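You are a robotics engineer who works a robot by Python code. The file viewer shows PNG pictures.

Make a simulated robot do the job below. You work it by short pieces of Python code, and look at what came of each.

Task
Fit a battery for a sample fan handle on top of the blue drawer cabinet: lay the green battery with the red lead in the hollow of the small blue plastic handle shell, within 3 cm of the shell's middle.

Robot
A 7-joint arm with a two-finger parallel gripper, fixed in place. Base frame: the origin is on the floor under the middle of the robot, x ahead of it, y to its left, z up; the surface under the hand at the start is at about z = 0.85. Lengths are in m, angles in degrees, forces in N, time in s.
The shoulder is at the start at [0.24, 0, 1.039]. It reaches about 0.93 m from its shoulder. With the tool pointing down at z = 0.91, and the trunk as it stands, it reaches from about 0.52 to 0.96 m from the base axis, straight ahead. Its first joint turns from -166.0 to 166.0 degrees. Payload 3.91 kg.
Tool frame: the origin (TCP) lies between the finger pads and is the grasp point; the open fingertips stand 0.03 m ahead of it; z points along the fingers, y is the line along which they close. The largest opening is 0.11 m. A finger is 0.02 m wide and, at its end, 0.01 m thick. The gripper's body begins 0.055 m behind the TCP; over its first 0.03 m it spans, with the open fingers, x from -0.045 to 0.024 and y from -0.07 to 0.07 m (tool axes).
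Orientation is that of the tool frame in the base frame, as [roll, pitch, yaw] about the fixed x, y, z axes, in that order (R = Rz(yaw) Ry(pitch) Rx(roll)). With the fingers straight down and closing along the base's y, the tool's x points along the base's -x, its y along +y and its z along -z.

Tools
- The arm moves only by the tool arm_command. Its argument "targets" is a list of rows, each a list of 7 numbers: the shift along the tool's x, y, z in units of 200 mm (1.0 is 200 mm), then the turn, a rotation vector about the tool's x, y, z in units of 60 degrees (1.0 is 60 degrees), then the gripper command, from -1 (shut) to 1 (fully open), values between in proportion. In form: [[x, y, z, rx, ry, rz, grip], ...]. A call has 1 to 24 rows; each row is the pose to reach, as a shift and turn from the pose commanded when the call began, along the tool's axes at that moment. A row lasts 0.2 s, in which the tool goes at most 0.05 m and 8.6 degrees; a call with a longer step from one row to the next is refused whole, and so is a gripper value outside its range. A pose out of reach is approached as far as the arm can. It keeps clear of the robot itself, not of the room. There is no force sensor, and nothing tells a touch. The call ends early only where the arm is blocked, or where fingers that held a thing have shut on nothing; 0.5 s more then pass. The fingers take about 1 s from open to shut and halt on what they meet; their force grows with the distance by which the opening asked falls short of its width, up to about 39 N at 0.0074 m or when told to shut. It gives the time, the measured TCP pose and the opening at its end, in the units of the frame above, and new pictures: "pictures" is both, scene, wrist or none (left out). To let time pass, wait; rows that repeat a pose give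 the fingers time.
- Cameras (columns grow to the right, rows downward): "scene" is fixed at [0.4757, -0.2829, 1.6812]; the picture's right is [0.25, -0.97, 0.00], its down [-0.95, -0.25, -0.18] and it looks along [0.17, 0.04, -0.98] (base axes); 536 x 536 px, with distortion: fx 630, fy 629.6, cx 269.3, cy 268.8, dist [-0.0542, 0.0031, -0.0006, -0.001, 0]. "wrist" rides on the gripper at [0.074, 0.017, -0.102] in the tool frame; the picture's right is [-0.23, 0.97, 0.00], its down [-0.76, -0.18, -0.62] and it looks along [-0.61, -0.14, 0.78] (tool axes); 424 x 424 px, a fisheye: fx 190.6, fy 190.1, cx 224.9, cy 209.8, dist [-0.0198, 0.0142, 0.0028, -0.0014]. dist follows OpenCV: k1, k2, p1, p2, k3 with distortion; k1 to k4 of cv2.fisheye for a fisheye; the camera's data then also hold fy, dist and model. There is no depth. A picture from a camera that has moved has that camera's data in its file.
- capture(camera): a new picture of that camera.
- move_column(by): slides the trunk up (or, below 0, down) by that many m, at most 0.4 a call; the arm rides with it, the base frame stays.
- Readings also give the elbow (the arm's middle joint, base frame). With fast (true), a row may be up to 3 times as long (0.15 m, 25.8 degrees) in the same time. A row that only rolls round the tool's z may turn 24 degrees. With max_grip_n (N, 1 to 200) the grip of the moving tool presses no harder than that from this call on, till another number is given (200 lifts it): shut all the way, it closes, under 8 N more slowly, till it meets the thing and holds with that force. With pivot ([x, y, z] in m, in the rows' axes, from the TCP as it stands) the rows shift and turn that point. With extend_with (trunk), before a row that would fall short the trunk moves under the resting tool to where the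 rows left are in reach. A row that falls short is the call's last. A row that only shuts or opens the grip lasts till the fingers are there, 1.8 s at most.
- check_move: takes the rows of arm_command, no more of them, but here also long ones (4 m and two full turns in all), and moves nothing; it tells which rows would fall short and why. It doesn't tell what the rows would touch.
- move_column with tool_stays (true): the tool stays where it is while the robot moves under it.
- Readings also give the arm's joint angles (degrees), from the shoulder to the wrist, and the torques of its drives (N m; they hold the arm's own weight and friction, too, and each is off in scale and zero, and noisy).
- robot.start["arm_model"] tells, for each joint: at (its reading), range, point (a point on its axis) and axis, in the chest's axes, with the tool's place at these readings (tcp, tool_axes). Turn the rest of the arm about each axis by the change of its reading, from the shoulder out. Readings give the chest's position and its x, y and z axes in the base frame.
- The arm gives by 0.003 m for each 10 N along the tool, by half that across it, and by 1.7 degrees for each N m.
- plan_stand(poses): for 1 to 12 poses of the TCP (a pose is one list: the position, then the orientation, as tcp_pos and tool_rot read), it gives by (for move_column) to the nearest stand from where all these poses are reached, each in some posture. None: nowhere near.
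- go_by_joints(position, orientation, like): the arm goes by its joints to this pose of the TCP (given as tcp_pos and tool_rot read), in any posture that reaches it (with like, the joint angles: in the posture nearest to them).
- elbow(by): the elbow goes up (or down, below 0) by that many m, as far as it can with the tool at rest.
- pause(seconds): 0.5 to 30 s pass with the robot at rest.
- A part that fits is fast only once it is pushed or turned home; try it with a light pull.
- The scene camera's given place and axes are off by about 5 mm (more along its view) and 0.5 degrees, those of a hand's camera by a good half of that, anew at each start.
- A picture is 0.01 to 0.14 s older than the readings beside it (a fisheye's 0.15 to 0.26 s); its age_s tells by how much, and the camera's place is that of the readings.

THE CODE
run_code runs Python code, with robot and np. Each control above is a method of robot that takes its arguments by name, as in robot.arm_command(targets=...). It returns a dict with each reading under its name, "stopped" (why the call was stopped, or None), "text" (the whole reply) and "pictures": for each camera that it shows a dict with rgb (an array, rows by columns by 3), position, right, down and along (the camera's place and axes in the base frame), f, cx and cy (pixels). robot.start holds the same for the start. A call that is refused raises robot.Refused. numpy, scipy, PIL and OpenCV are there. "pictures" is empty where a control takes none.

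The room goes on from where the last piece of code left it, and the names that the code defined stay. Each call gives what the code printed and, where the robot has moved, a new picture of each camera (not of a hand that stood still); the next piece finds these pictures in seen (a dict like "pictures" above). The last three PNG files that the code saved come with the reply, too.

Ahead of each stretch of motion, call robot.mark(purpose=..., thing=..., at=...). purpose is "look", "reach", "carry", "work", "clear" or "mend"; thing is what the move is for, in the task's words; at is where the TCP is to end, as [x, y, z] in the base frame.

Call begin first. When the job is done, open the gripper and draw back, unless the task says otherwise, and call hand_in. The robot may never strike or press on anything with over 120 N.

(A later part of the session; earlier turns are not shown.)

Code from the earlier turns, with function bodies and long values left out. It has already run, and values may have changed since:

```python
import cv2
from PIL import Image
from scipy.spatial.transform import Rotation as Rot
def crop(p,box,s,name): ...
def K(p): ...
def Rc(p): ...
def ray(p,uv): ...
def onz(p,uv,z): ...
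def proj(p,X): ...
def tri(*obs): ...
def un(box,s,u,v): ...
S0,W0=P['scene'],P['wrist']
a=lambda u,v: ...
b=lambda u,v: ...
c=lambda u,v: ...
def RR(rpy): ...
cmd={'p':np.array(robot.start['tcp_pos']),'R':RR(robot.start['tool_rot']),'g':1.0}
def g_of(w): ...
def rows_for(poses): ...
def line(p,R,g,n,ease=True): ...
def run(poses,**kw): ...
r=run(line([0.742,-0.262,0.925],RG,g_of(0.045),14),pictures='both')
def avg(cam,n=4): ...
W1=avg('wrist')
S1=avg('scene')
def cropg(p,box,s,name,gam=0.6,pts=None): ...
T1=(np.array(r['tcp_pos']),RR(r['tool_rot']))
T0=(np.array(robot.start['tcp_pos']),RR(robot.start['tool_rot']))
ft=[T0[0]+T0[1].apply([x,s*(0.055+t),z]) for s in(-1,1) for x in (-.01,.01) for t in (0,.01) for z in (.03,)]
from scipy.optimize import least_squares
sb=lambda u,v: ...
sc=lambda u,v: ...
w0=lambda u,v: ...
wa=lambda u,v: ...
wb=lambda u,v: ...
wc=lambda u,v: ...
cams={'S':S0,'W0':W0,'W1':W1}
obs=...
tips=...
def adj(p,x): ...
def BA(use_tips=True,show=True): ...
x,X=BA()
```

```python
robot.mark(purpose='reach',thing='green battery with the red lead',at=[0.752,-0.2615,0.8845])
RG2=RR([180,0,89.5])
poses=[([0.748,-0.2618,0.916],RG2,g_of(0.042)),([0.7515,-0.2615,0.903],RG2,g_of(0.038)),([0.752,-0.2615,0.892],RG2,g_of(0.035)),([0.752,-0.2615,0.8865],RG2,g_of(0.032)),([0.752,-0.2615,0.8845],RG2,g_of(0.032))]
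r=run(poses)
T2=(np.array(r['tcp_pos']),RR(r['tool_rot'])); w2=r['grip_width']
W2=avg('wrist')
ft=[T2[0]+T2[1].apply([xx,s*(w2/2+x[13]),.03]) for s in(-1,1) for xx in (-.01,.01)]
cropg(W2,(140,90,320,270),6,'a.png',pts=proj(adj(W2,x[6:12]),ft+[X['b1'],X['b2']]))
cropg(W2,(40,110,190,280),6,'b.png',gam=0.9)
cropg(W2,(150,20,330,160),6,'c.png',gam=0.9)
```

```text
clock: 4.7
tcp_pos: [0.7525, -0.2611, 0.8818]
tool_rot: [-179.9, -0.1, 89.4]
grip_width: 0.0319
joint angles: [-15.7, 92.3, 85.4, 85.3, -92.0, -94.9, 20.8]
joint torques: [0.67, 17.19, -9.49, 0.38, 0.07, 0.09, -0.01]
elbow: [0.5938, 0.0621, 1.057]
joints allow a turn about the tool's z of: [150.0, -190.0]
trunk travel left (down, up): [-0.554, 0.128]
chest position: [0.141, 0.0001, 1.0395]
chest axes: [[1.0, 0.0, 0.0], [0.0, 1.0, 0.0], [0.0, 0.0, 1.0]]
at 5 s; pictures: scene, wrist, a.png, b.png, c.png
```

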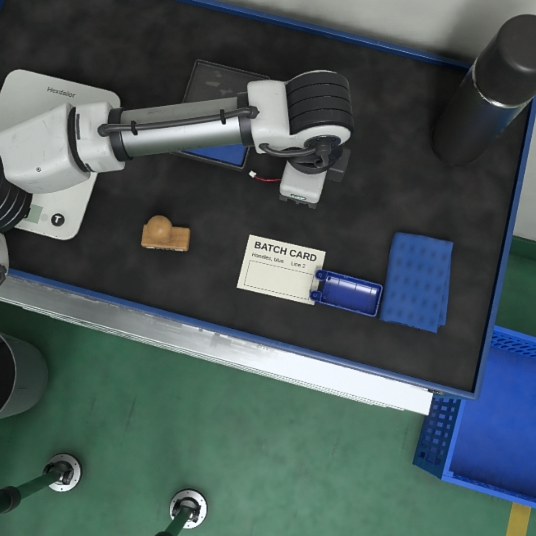

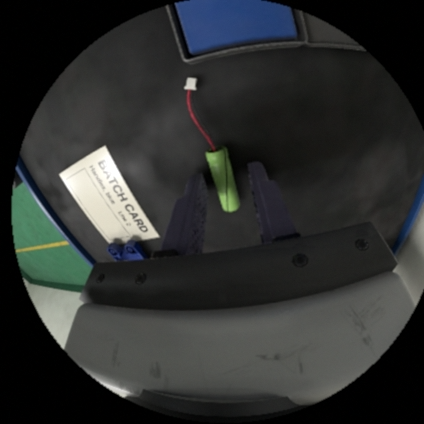

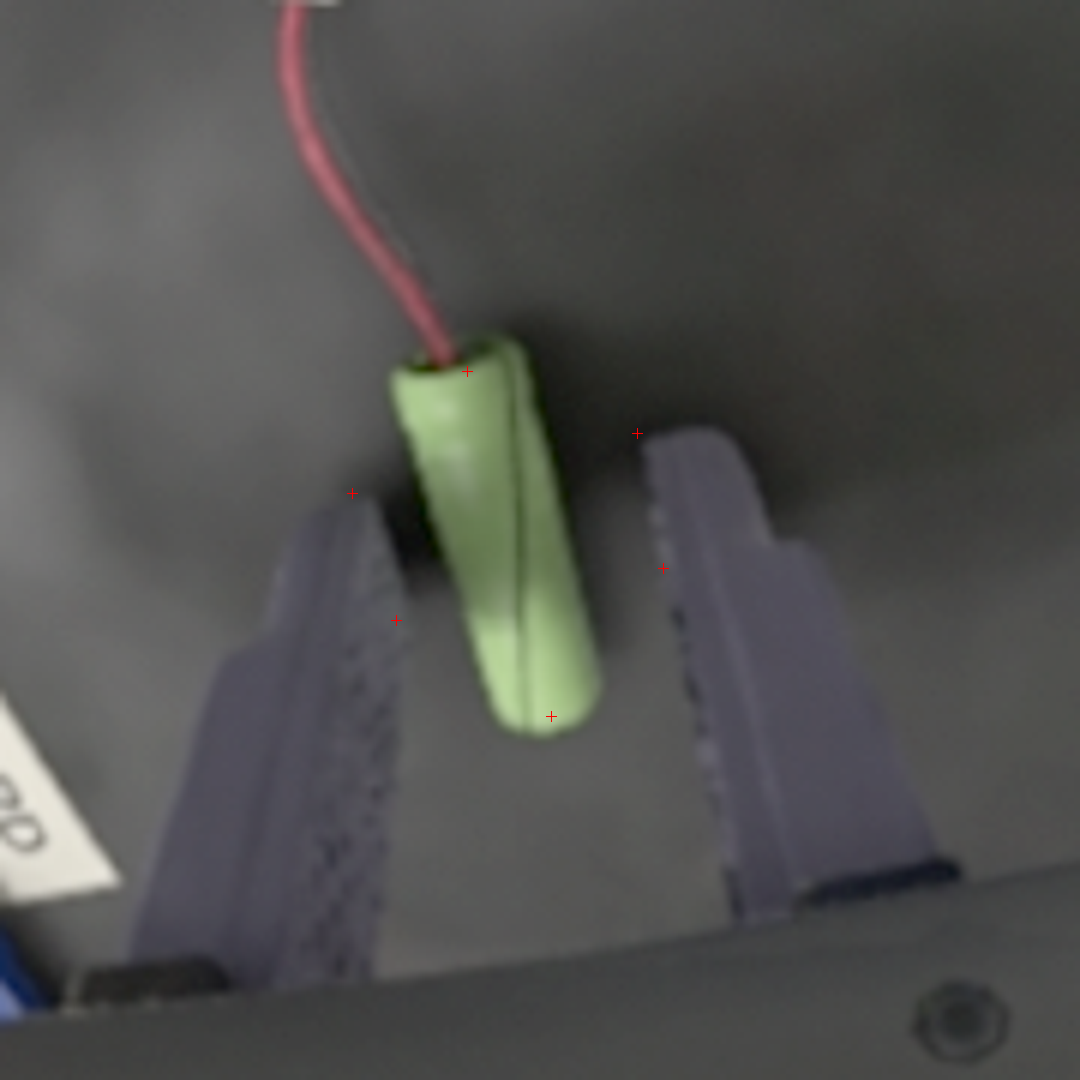

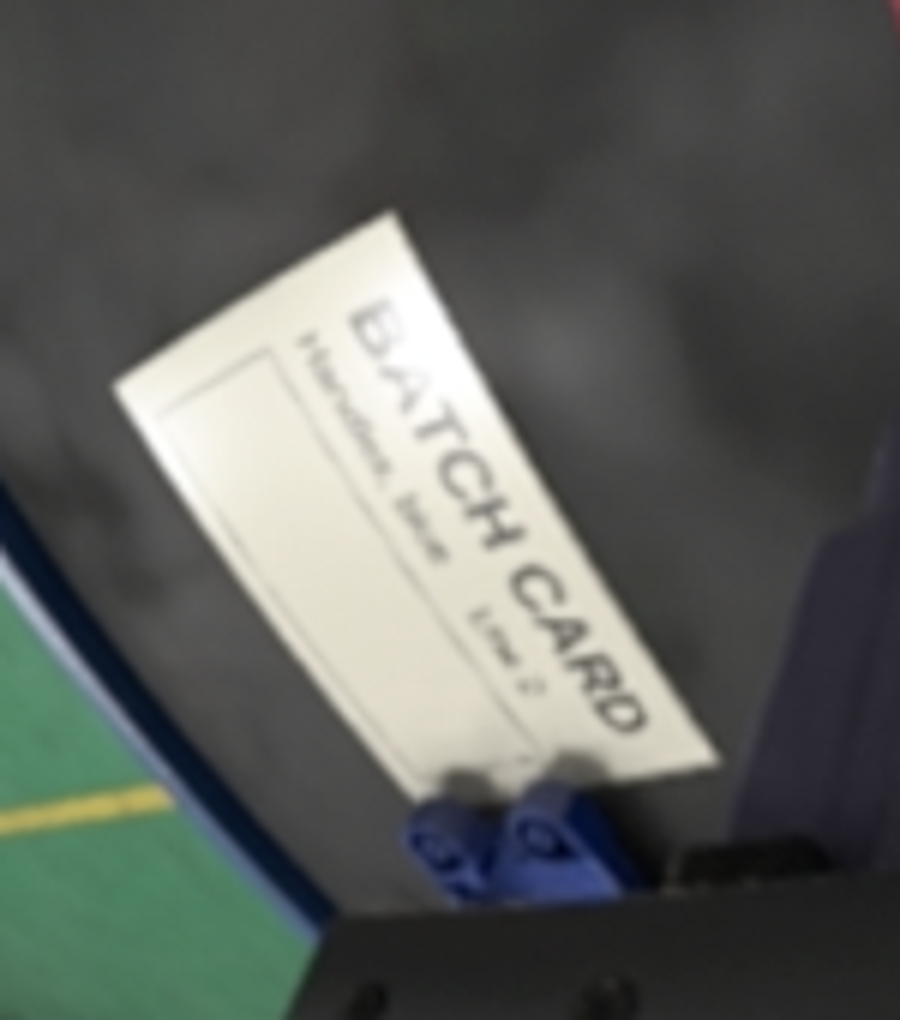

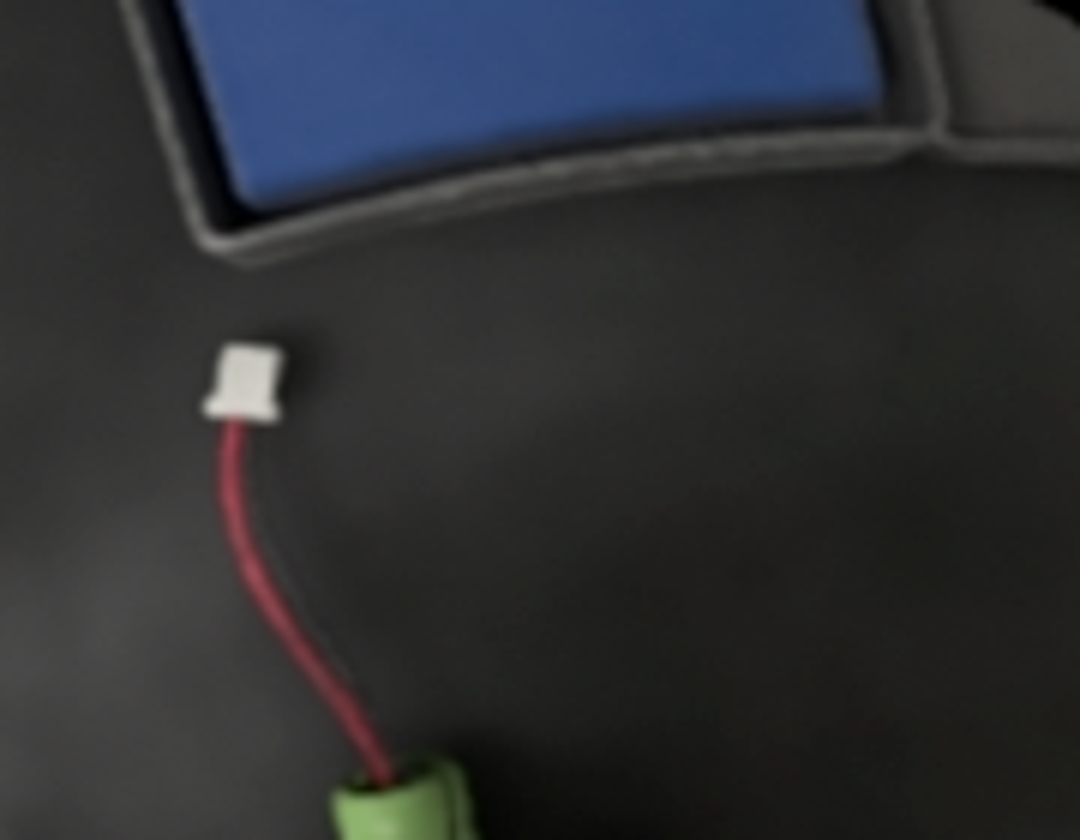

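```python
va=lambda u,v:un((140,90),6,u,v); vb=lambda u,v:un((40,110),6,u,v); vc=lambda u,v:un((150,20),6,u,v)
cams['W2']=W2
for n,uv in dict(cFL=vb(392,210),cNL=vb(111,386),cFR=vb(722,765),e1=vb(540,836),e2=vb(435,848),plug=vc(248,383),pNR=vc(247,211),pFR=vc(884,102),b1=va(457,362),b2=va(546,700)).items(): obs[n]['W2']=uv
tips+= [('W2',T2,w2,-1,va(368,494)),('W2',T2,w2,1,va(643,437))]
def BA(show=True):
    names=list(obs); wk=[k for k in cams if k[0]=='W']; n0=15+6*len(wk)
    x0=np.concatenate([np.zeros(n0)]+[tri(*[(cams[k],uv) for k,uv in obs[n].items()])[0] for n in names])
    def getC(x):
        C={'S':adj(cams['S'],x[:6])}
        for i,k in enumerate(wk): C[k]=adj(cams[k],x[6:12]+x[15+6*i:21+6*i])
        return C
    def f(x):
        C=getC(x)
        res=[x[:3]/[.004,.004,.008],x[3:6]/np.radians(.5),x[6:9]/[.003,.003,.005],x[9:12]/np.radians(.3),x[12:15]/[.002,.004,.001]]
        for i in range(len(wk)): res+= [x[15+6*i:18+6*i]/.0006,x[18+6*i:21+6*i]/np.radians(.12)]
        X=dict(zip(names,x[n0:].reshape(-1,3)))
        for n in names:
            for k,uv in obs[n].items(): res.append((proj(C[k],X[n])[0]-uv)/0.5)
        zs=np.array([X[n][2] for n in('cFL','cFR','cNR','cNL')]);res.append((zs-zs.mean())/.0005)
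        zs=np.array([X[n][2] for n in('pFL','pFR','pNR','pNL')]);res.append((zs-zs.mean())/.0005)
        for k,T,w,s,uv in tips: res.append((proj(adj(cams[k],x[6:12]),T[0]+T[1].apply([.01+x[12],s*(w/2+x[13]),.03+x[14]]))[0]-uv)/1.0)
        return np.concatenate(res)
    s=least_squares(f,x0,x_scale=1e-3,loss='soft_l1',f_scale=2); x=s.x
    sd=np.sqrt(np.diag(np.linalg.inv(s.jac.T@s.jac)))
    X=dict(zip(names,x[n0:].reshape(-1,3)))
    if show:
        print('cost',s.cost,'scene',x[:3],np.degrees(x[3:6]),'wrist',x[6:9],np.degrees(x[9:12]),'tip',x[12:15],'maxres',abs(s.fun).max())
        for i,k in enumerate(wk): print(k,Rc(cams[k])@x[15+6*i:18+6*i])
        for n,e in zip(names,sd[n0:].reshape(-1,3)): print(n,X[n],e)
    return x,X,getC(x)
x,X,C=BA()
zr=(X['e1'][2]+X['e2'][2])/2
for n,uv in dict(fl=(290,192),fr=(792,318),nr=(722,603),nl=(225,468),post1=(308,256),post2=(265,427)).items():
    print(n,onz(C['S'],b(*uv),zr+0.002))
cropg(S1,(305,262,390,322),14,'a.png',gam=0.7)
```

```text
cost 20.624501230372818 scene [-0.0004 -0.0006 -0.0079] [ 0.3927  0.1228 -0.1271] wrist [-0.0014  0.0012  0.0076] [-0.1115  0.1036 -0.0651] tip [-0.0006  0.0017  0.    ] maxres 1.8657573129509615
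W0 [0.0001 0.     0.0001]
W1 [-0.0006  0.0003 -0.0009]
W2 [ 0.0005 -0.0004  0.0008]
cFL [ 0.6666 -0.2055  0.8491] [0.0008 0.0012 0.0024]
cFR [ 0.6697 -0.3133  0.8493] [0.0009 0.0012 0.0024]
cNR [ 0.5939 -0.3154  0.8492] [0.0011 0.0013 0.0024]
cNL [ 0.5902 -0.2079  0.8492] [0.001  0.0012 0.0024]
plug [ 0.7491 -0.1878  0.8542] [0.0008 0.0013 0.0027]
pNR [ 0.7549 -0.1703  0.8603] [0.0008 0.0013 0.0027]
pFR [ 0.8184 -0.17    0.8604] [0.0011 0.0015 0.0027]
pFL [ 0.819  -0.0692  0.8603] [0.0015 0.0018 0.0027]
pNL [ 0.7555 -0.0692  0.8603] [0.0014 0.0016 0.0027]
b1 [ 0.7521 -0.2366  0.8549] [0.0007 0.0013 0.0026]
b2 [ 0.751  -0.2866  0.8558] [0.0008 0.0013 0.0025]
e1 [ 0.6333 -0.3129  0.8615] [0.001  0.0012 0.0025]
e2 [ 0.6053 -0.3124  0.862 ] [0.001  0.0012 0.0025]
T [0.6167 0.0499 0.8615] [0.0026 0.0037 0.0078]
fl [ 0.6403 -0.3205  0.8637]
fr [ 0.6408 -0.3969  0.8637]
nr [ 0.597  -0.3964  0.8637]
nl [ 0.5979 -0.3211  0.8637]
post1 [ 0.6317 -0.3254  0.8637]
post2 [ 0.6053 -0.3254  0.8637]
at 5 s; pictures: a.png
```

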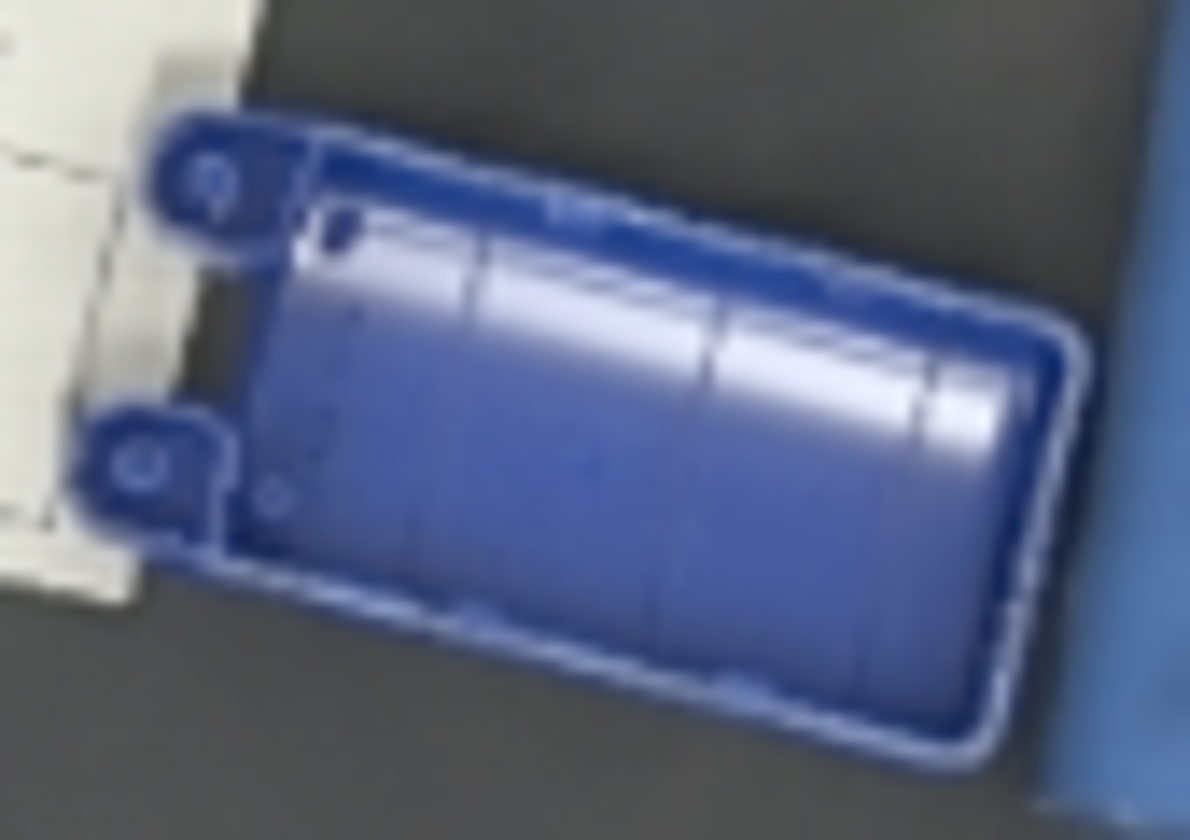

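```python
robot.mark(purpose='reach',thing='green battery with the red lead',at=[0.752,-0.2615,0.8845])
r=run([(cmd['p'],cmd['R'],-1)],max_grip_n=15)
W3=avg('wrist',3)
cropg(W3,(140,60,320,270),5,'a.png')
```

```text
clock: 6.5
tcp_pos: [0.7524, -0.2612, 0.8818]
tool_rot: [-179.9, -0.1, 89.4]
grip_width: 0.0131
joint angles: [-15.7, 92.3, 85.4, 85.3, -92.0, -94.9, 20.8]
joint torques: [0.82, 16.98, -9.33, 0.34, 0.04, 0.06, -0.04]
elbow: [0.5938, 0.0621, 1.057]
joints allow a turn about the tool's z of: [150.0, -190.0]
trunk travel left (down, up): [-0.554, 0.128]
chest position: [0.141, 0.0001, 1.0395]
chest axes: [[1.0, 0.0, 0.0], [0.0, 1.0, 0.0], [0.0, 0.0, 1.0]]
at 7 s; pictures: scene, wrist, a.png
```

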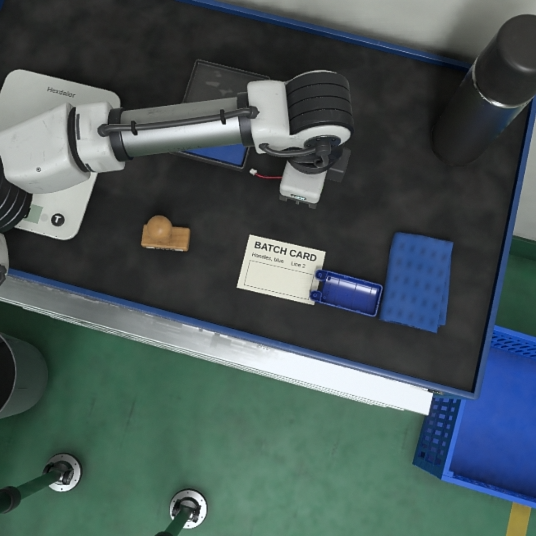

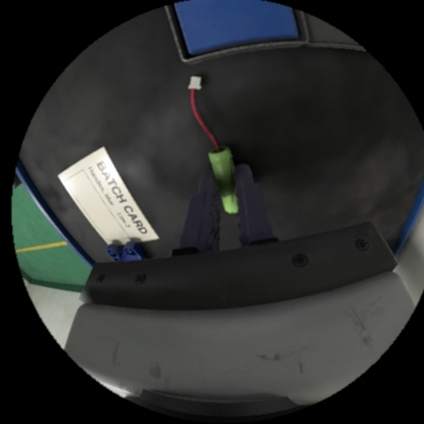

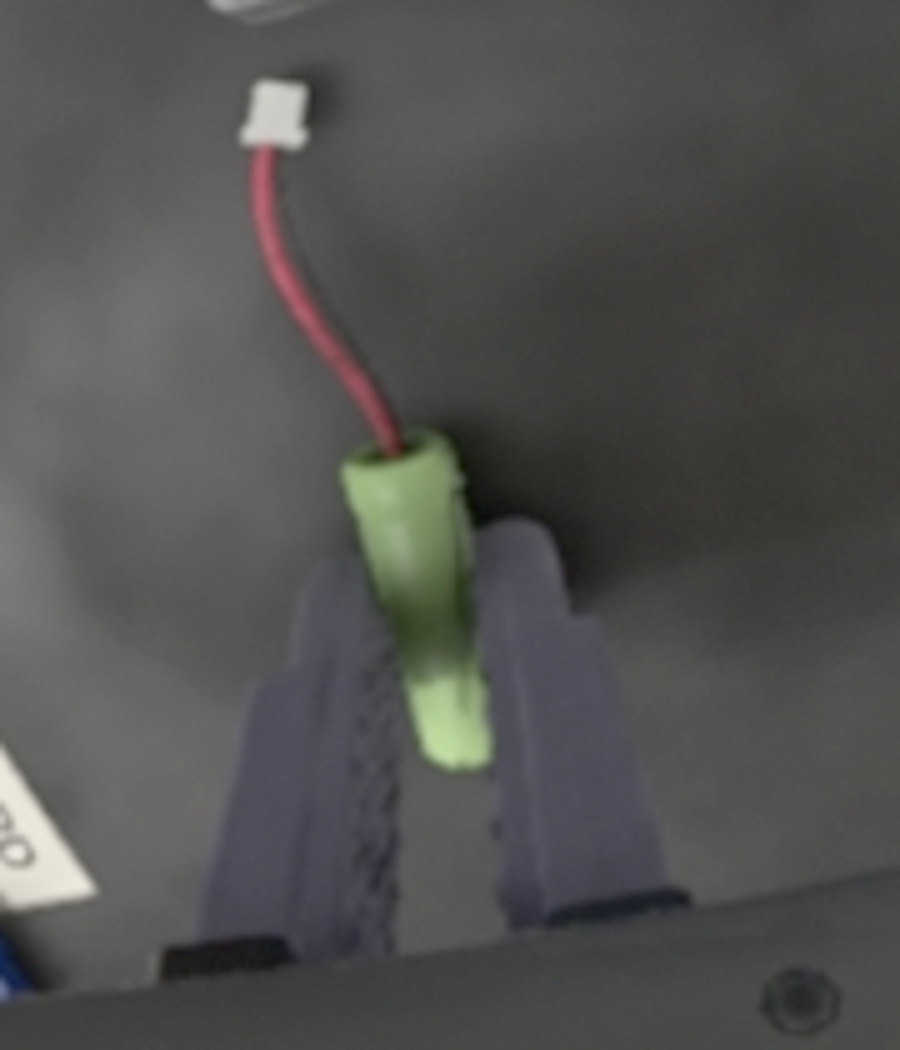

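```python
robot.mark(purpose='carry',thing='green battery with the red lead',at=[0.619,-0.354,0.888])
p0=cmd['p'].copy(); p3=np.array([0.619,-0.354,0.945]); p1=p0+[0,0,0.085]; p2=p3+[0.03,0.022,0.04]
poses=[]
n=11
for i in range(1,n+1):
    t=i/n; s=0.35*t+0.65*(3*t*t-2*t**3)
    poses.append(((1-s)**3*p0+3*(1-s)**2*s*p1+3*(1-s)*s*s*p2+s**3*p3,RR([180,0,89.5+0.3*s]),-1))
r=run(poses)
T4=(np.array(r['tcp_pos']),RR(r['tool_rot']))
W4=avg('wrist');S4=avg('scene',2)
cropg(W4,(150,60,310,240),6,'a.png',pts=proj(adj(W4,x[6:12]),[X['e1'],X['e2'],X['cFR'],X['cNR']]))
cropg(W4,(130,0,310,160),6,'b.png',gam=0.9)
```

```text
clock: 8.8
tcp_pos: [0.633, -0.3437, 0.9561]
tool_rot: [179.7, -0.1, 89.8]
grip_width: 0.0001
joint angles: [-7.2, 98.8, 80.1, 95.6, -99.6, -98.9, 0.5]
joint torques: [0.65, 15.11, -9.45, -0.69, 0.1, -0.01, -0.06]
elbow: [0.5966, 0.01, 1.0979]
joints allow a turn about the tool's z of: [170.0, -180.0]
trunk travel left (down, up): [-0.554, 0.129]
chest position: [0.14, -0.0004, 1.039]
chest axes: [[1.0, 0.0001, 0.0], [-0.0001, 1.0, 0.0001], [0.0, -0.0001, 1.0]]
stopped in row 10: the held thing left the tool; the commanded pose is now the measured one
at 9 s; pictures: scene, wrist, a.png, b.png
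```

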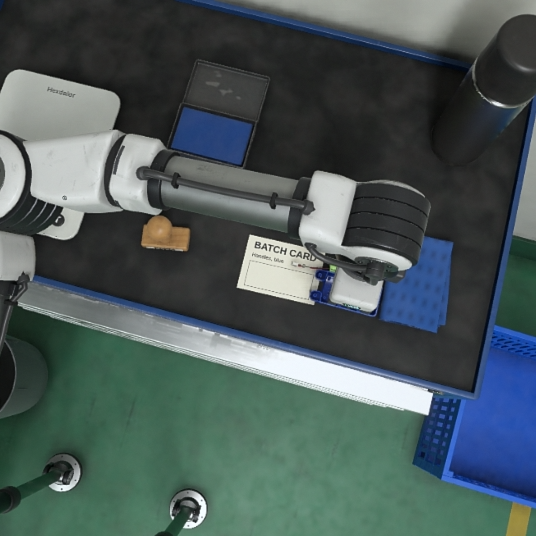

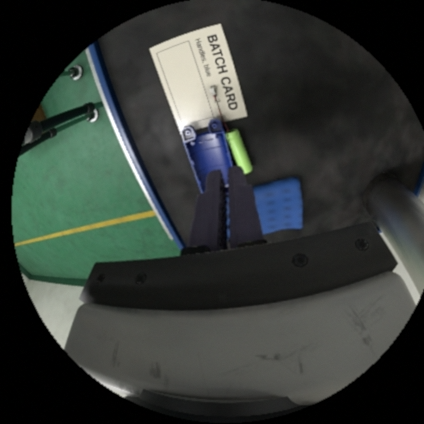

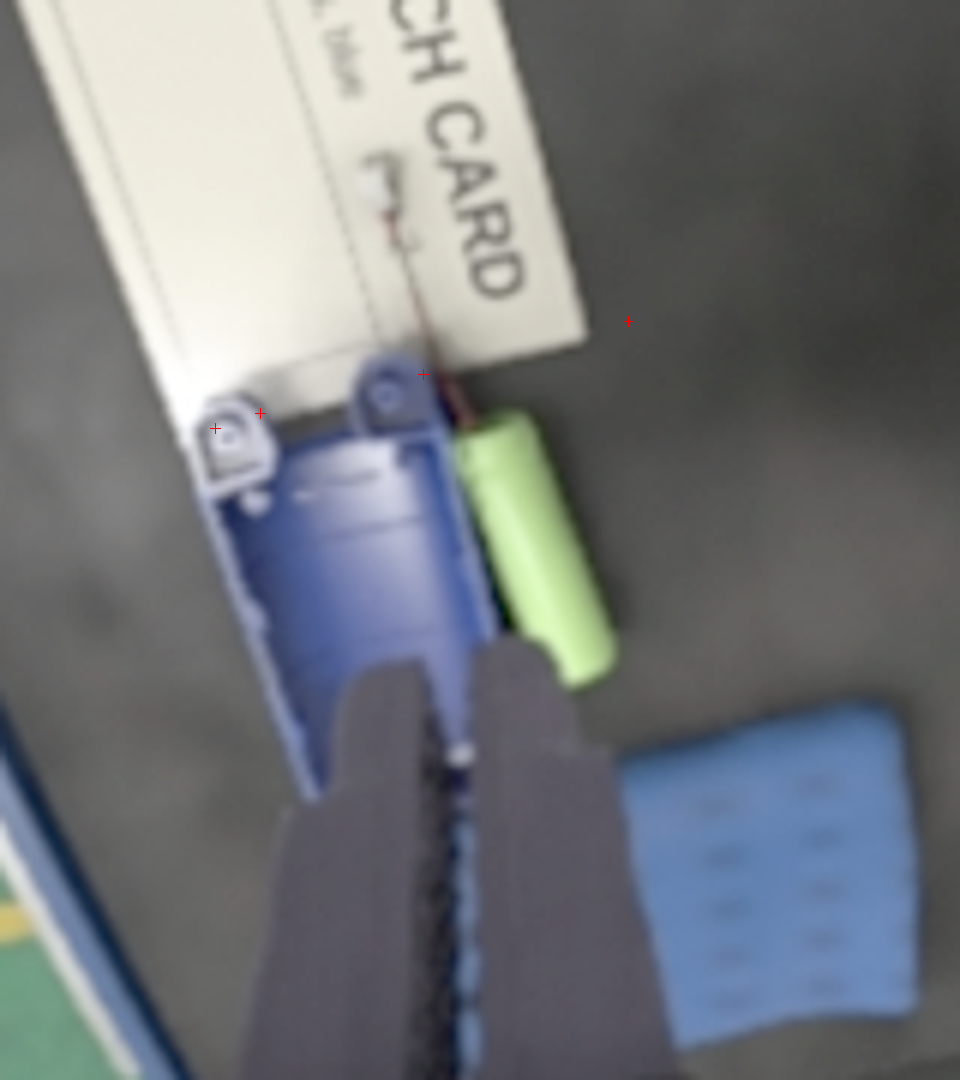

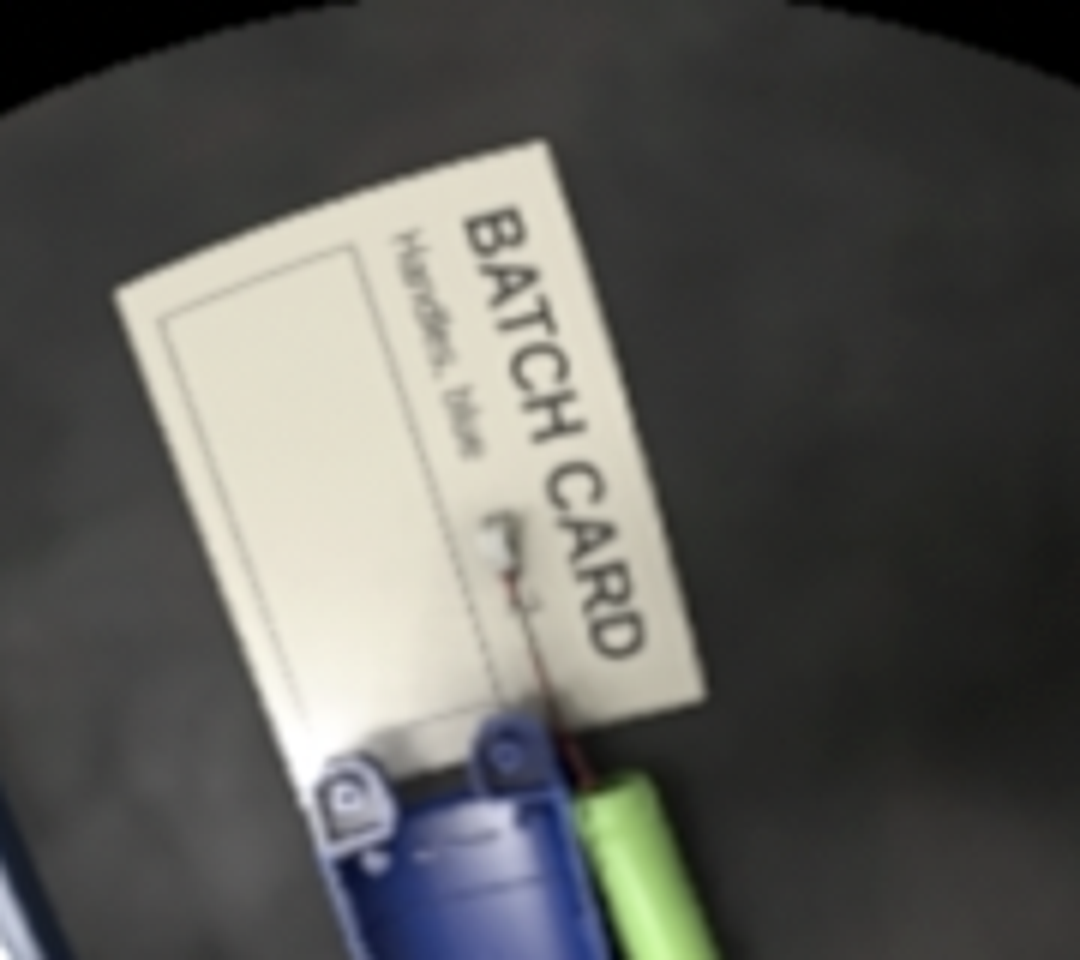

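```python
rc=robot.capture(camera='wrist'); print(rc['text'])
print({a_:b_ for a_,b_ in W4.items() if a_!='rgb'})
print({a_:b_ for a_,b_ in rc['pictures']['wrist'].items() if a_!='rgb'})
print(T4[0]+T4[1].apply([0.074,0.017,-0.102]))
W5=avg('wrist');S5=avg('scene')
cropg(W5,(150,60,310,240),6,'a.png',pts=proj(adj(W5,x[6:12]),[X['e1'],X['e2'],X['cFR'],X['cNR']]))
cropg(W5,(130,0,310,160),6,'b.png',gam=0.9,pts=proj(adj(W5,x[6:12]),[X['cFL'],X['cNL']]))
cropg(S5,(225,225,395,325),8,'c.png',gam=0.9)
```

```text
taken
{'position': array([ 0.6492, -0.2698,  1.0568]), 'right': array([ 0.9726, -0.2321,  0.0027]), 'down': array([-0.1837, -0.7624,  0.6205]), 'along': array([-0.142 , -0.6041, -0.7842]), 'f': 190.6, 'cx': 224.9, 'cy': 209.8, 'fy': 190.1, 'dist': array([-0.0198,  0.0142,  0.0028, -0.0014]), 'model': 'fisheye', 'age_s': 0.237}
{'position': array([ 0.6492, -0.2698,  1.0568]), 'right': array([ 0.9726, -0.2321,  0.0027]), 'down': array([-0.1837, -0.7624,  0.6205]), 'along': array([-0.142 , -0.6041, -0.7842]), 'f': 190.6, 'cx': 224.9, 'cy': 209.8, 'fy': 190.1, 'dist': array([-0.0198,  0.0142,  0.0028, -0.0014]), 'model': 'fisheye', 'age_s': 0.237}
[ 0.6497 -0.2699  1.0583]
at 9 s; pictures: a.png, b.png, c.png
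```

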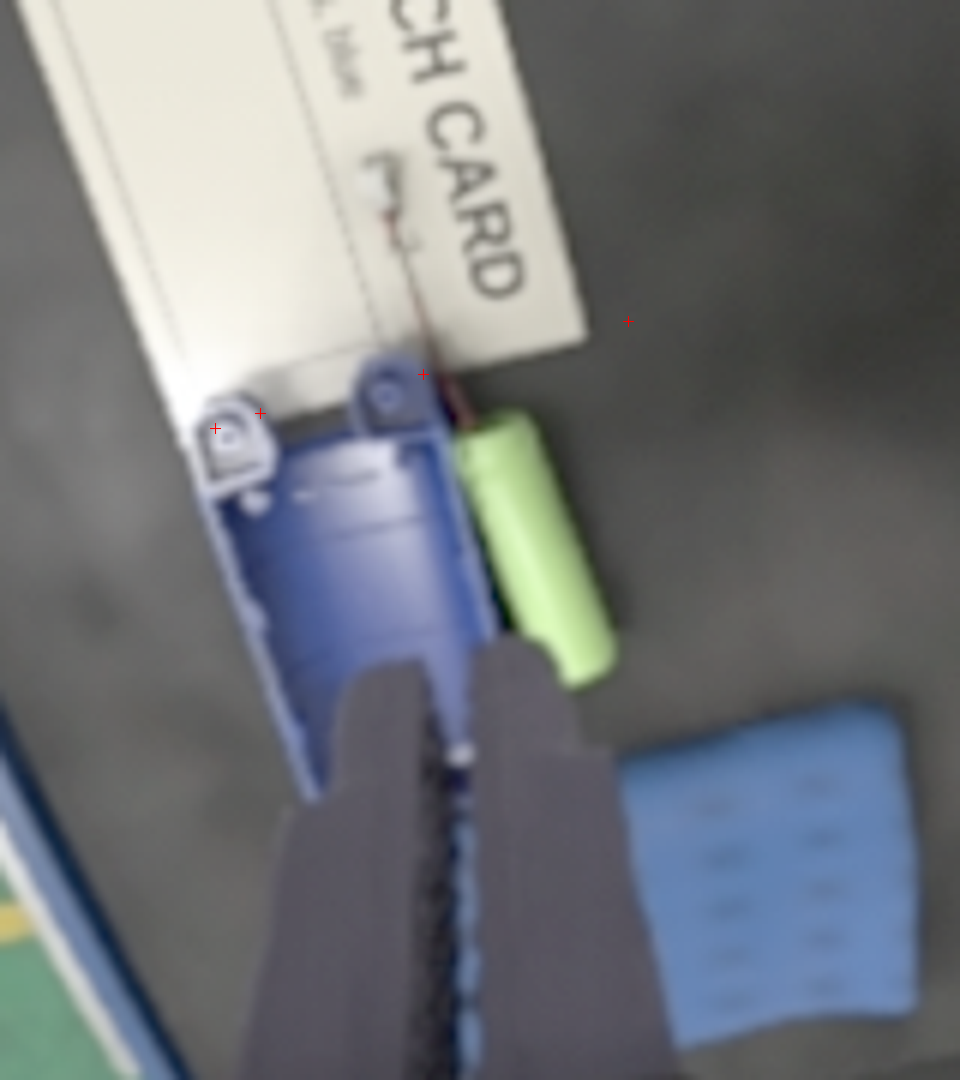

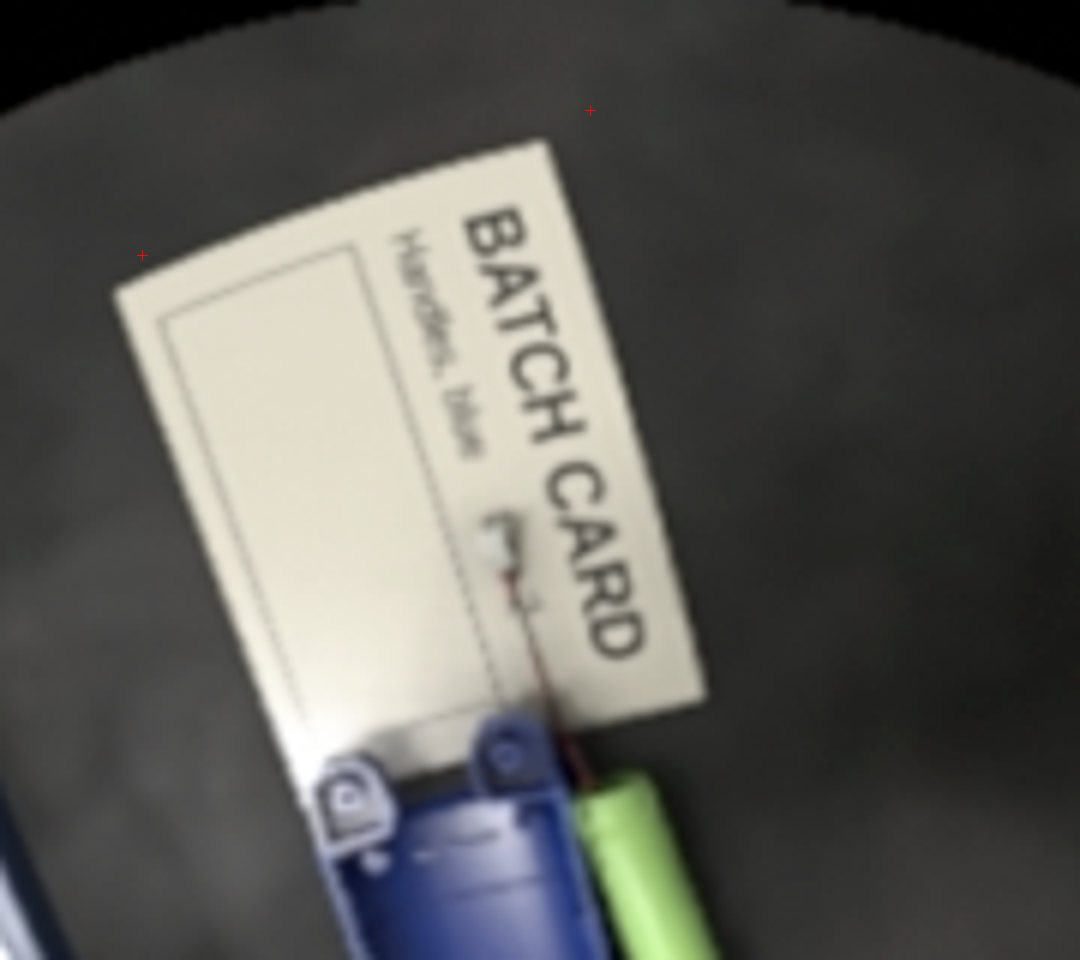

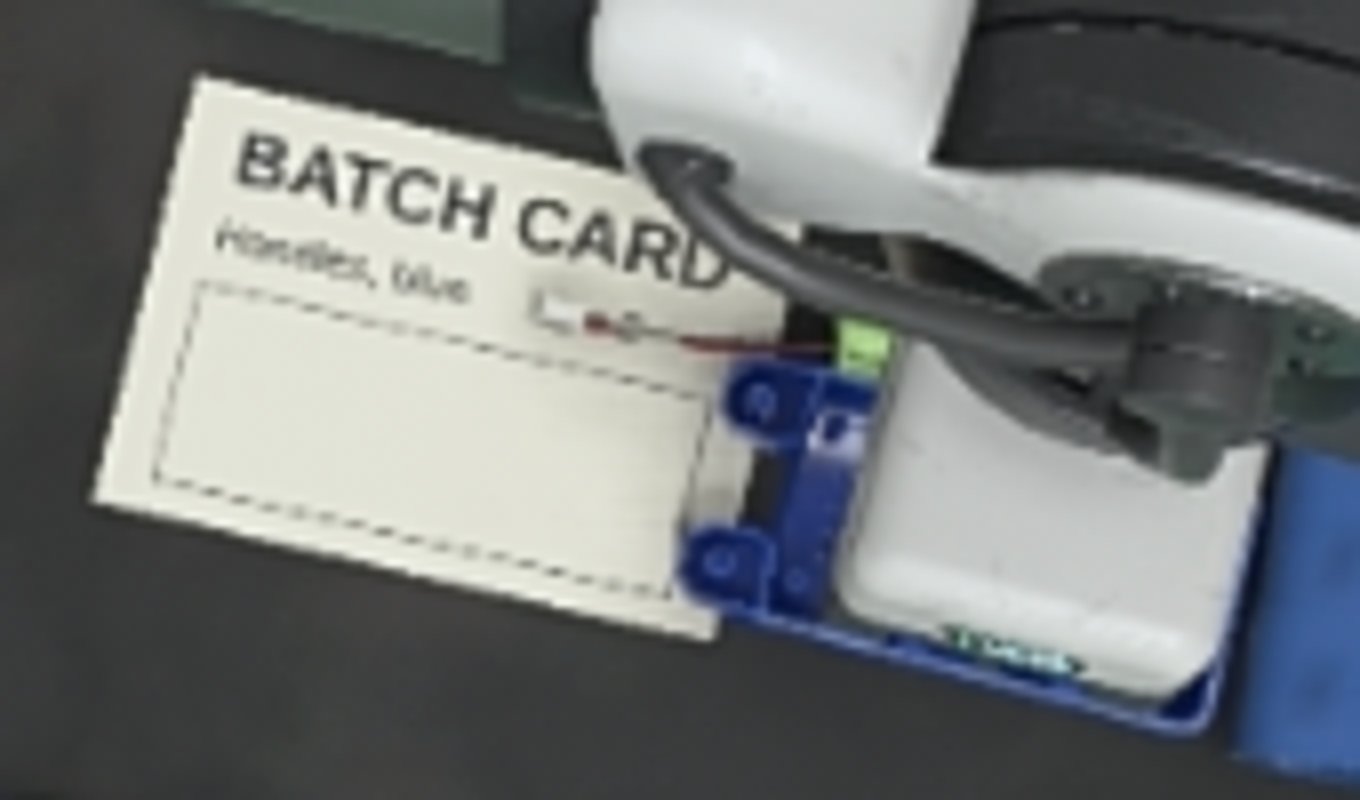

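```python
robot.mark(purpose='mend',thing='green battery with the red lead',at=[0.633,-0.3437,0.9561])
r=robot.pause(seconds=0.5); print(r['text'])
T5=(np.array(r['tcp_pos']),RR(r['tool_rot']))
W5=avg('wrist');S5=avg('scene')
print({a_:b_ for a_,b_ in W5.items() if a_!='rgb'})
cropg(W5,(150,60,310,240),6,'a.png',pts=proj(adj(W5,x[6:12]),[X['e1'],X['e2'],X['cFR'],X['cNR']]))
cropg(W5,(130,0,310,160),6,'b.png',gam=0.9,pts=proj(adj(W5,x[6:12]),[X['cFL'],X['cNL']]))
for T,W in ((T0,W0),(T1,W1),(T2,W2),(T4,W4),(T5,W5)):
    print(T[1].inv().apply(W['position']-T[0]),T[1].inv().apply(W['along']))
print(W2['position'],W3['position'])
```

```text
clock: 9.3
tcp_pos: [0.6329, -0.3437, 0.9562]
tool_rot: [179.7, -0.1, 89.8]
grip_width: 0.0001
joint angles: [-7.2, 98.7, 80.1, 95.6, -99.5, -99.0, 0.4]
joint torques: [0.57, 15.33, -9.42, -0.71, 0.05, 0.08, 0.02]
elbow: [0.5966, 0.01, 1.0979]
trunk travel left (down, up): [-0.554, 0.129]
chest position: [0.14, -0.0004, 1.039]
chest axes: [[1.0, 0.0, 0.0], [0.0, 1.0, 0.0], [0.0, 0.0, 1.0]]
{'position': array([ 0.649 , -0.2699,  1.0569]), 'right': array([ 0.9726, -0.2321,  0.0027]), 'down': array([-0.1837, -0.7625,  0.6203]), 'along': array([-0.1419, -0.6039, -0.7844]), 'f': 190.6, 'cx': 224.9, 'cy': 209.8, 'fy': 190.1, 'dist': array([-0.0198,  0.0142,  0.0028, -0.0014]), 'model': 'fisheye', 'age_s': 0.246}
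[ 0.0742  0.0175 -0.1001] [-0.6072 -0.1422  0.7817]
[ 0.075   0.0164 -0.1036] [-0.6063 -0.141   0.7825]
[ 0.0741  0.0183 -0.102 ] [-0.6068 -0.143   0.7819]
[ 0.0741  0.0165 -0.1005] [-0.606  -0.144   0.7824]
[ 0.074   0.0164 -0.1005] [-0.6058 -0.1439  0.7826]
[ 0.7718 -0.1874  0.9839] [ 0.7717 -0.1874  0.9839]
at 9 s; pictures: scene, wrist, a.png, b.png
```

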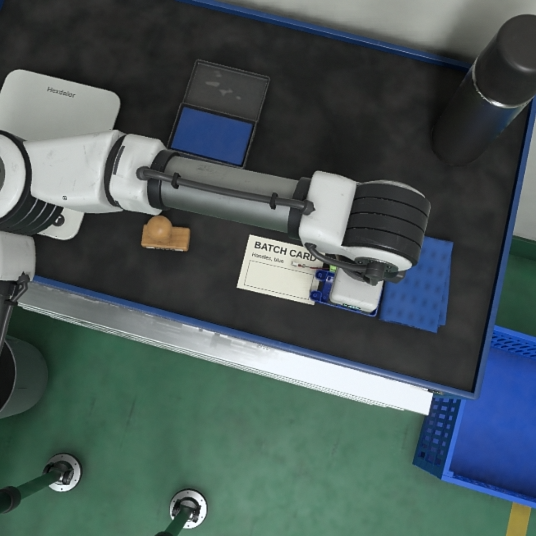

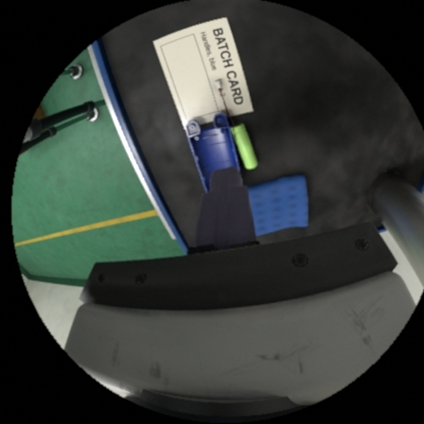

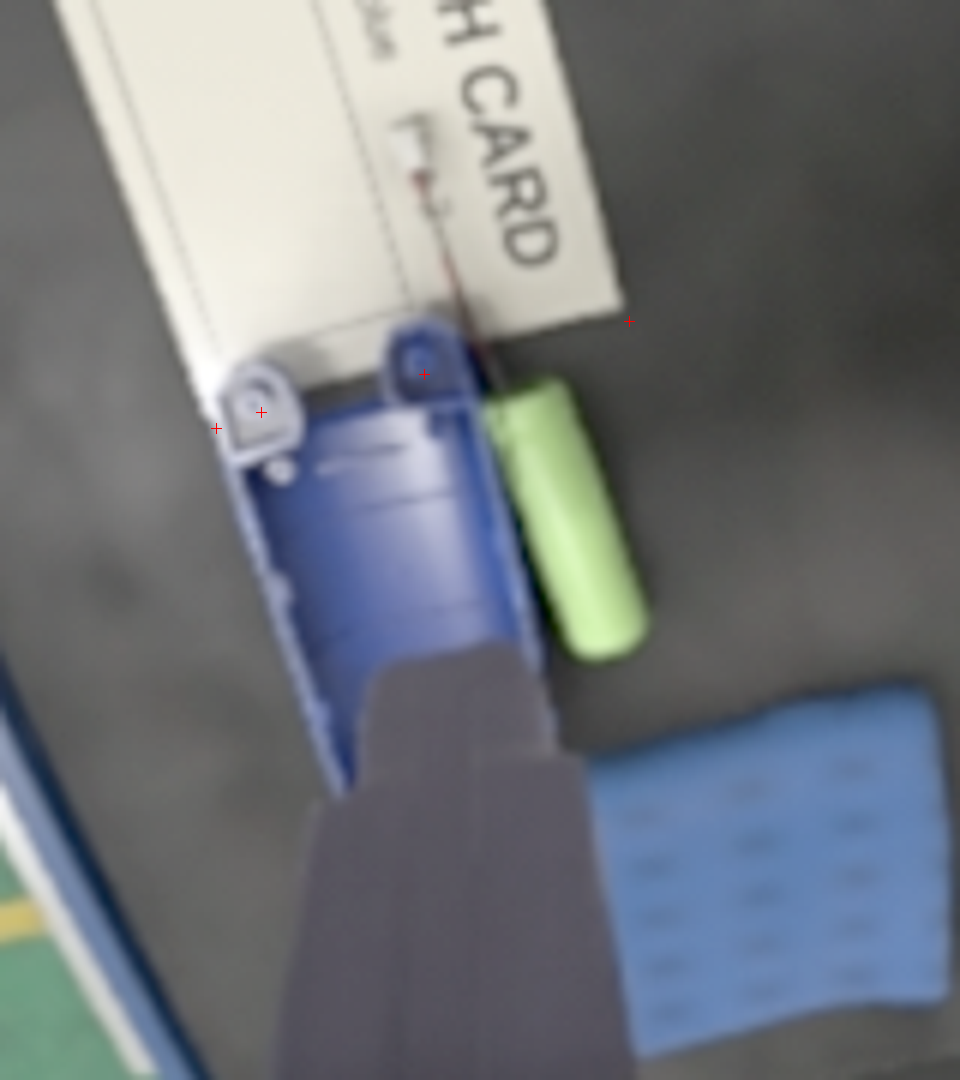

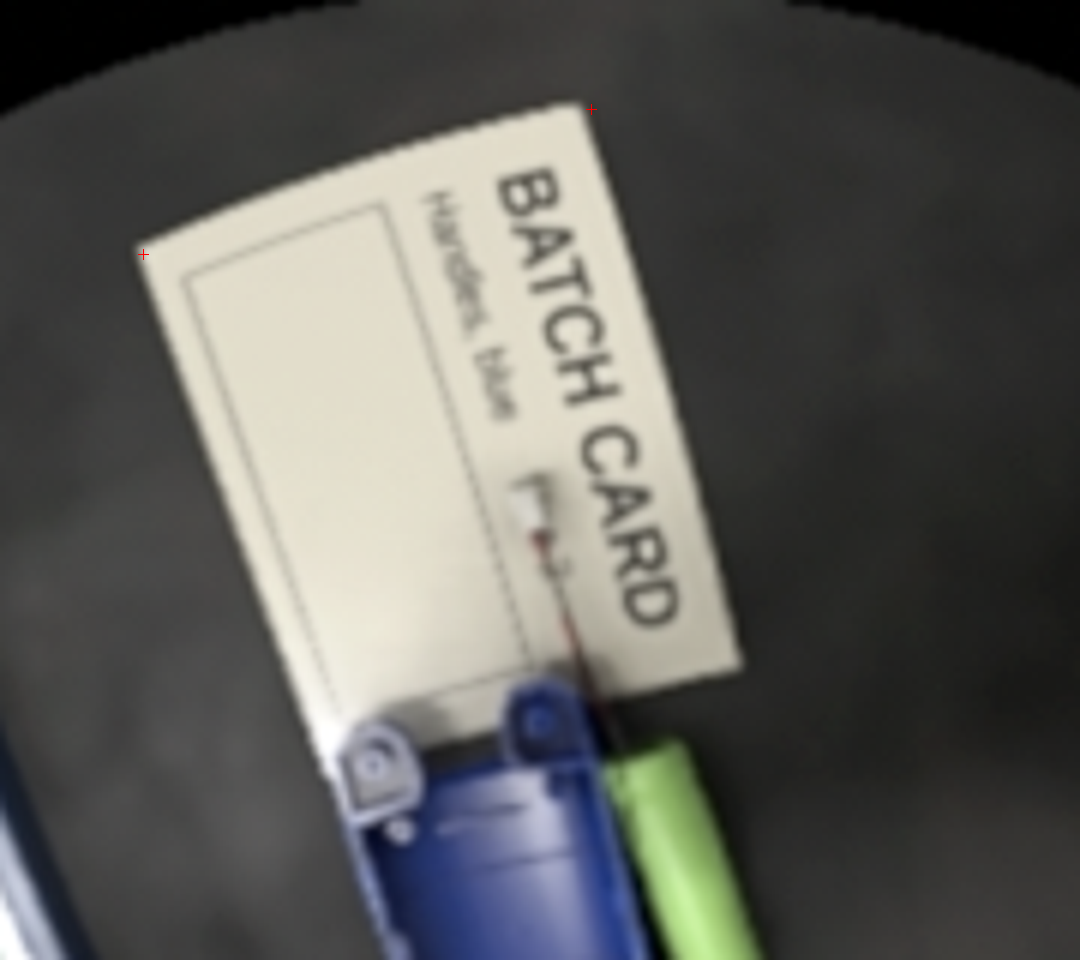

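```python
cropg(W3,(180,130,290,230),10,'a.png',gam=0.5)
cropg(W3,(40,110,190,280),6,'b.png',gam=0.9)
cropg(W3,(150,20,330,160),6,'c.png',gam=0.9)
```

```text
at 9 s; pictures: a.png, b.png, c.png
```

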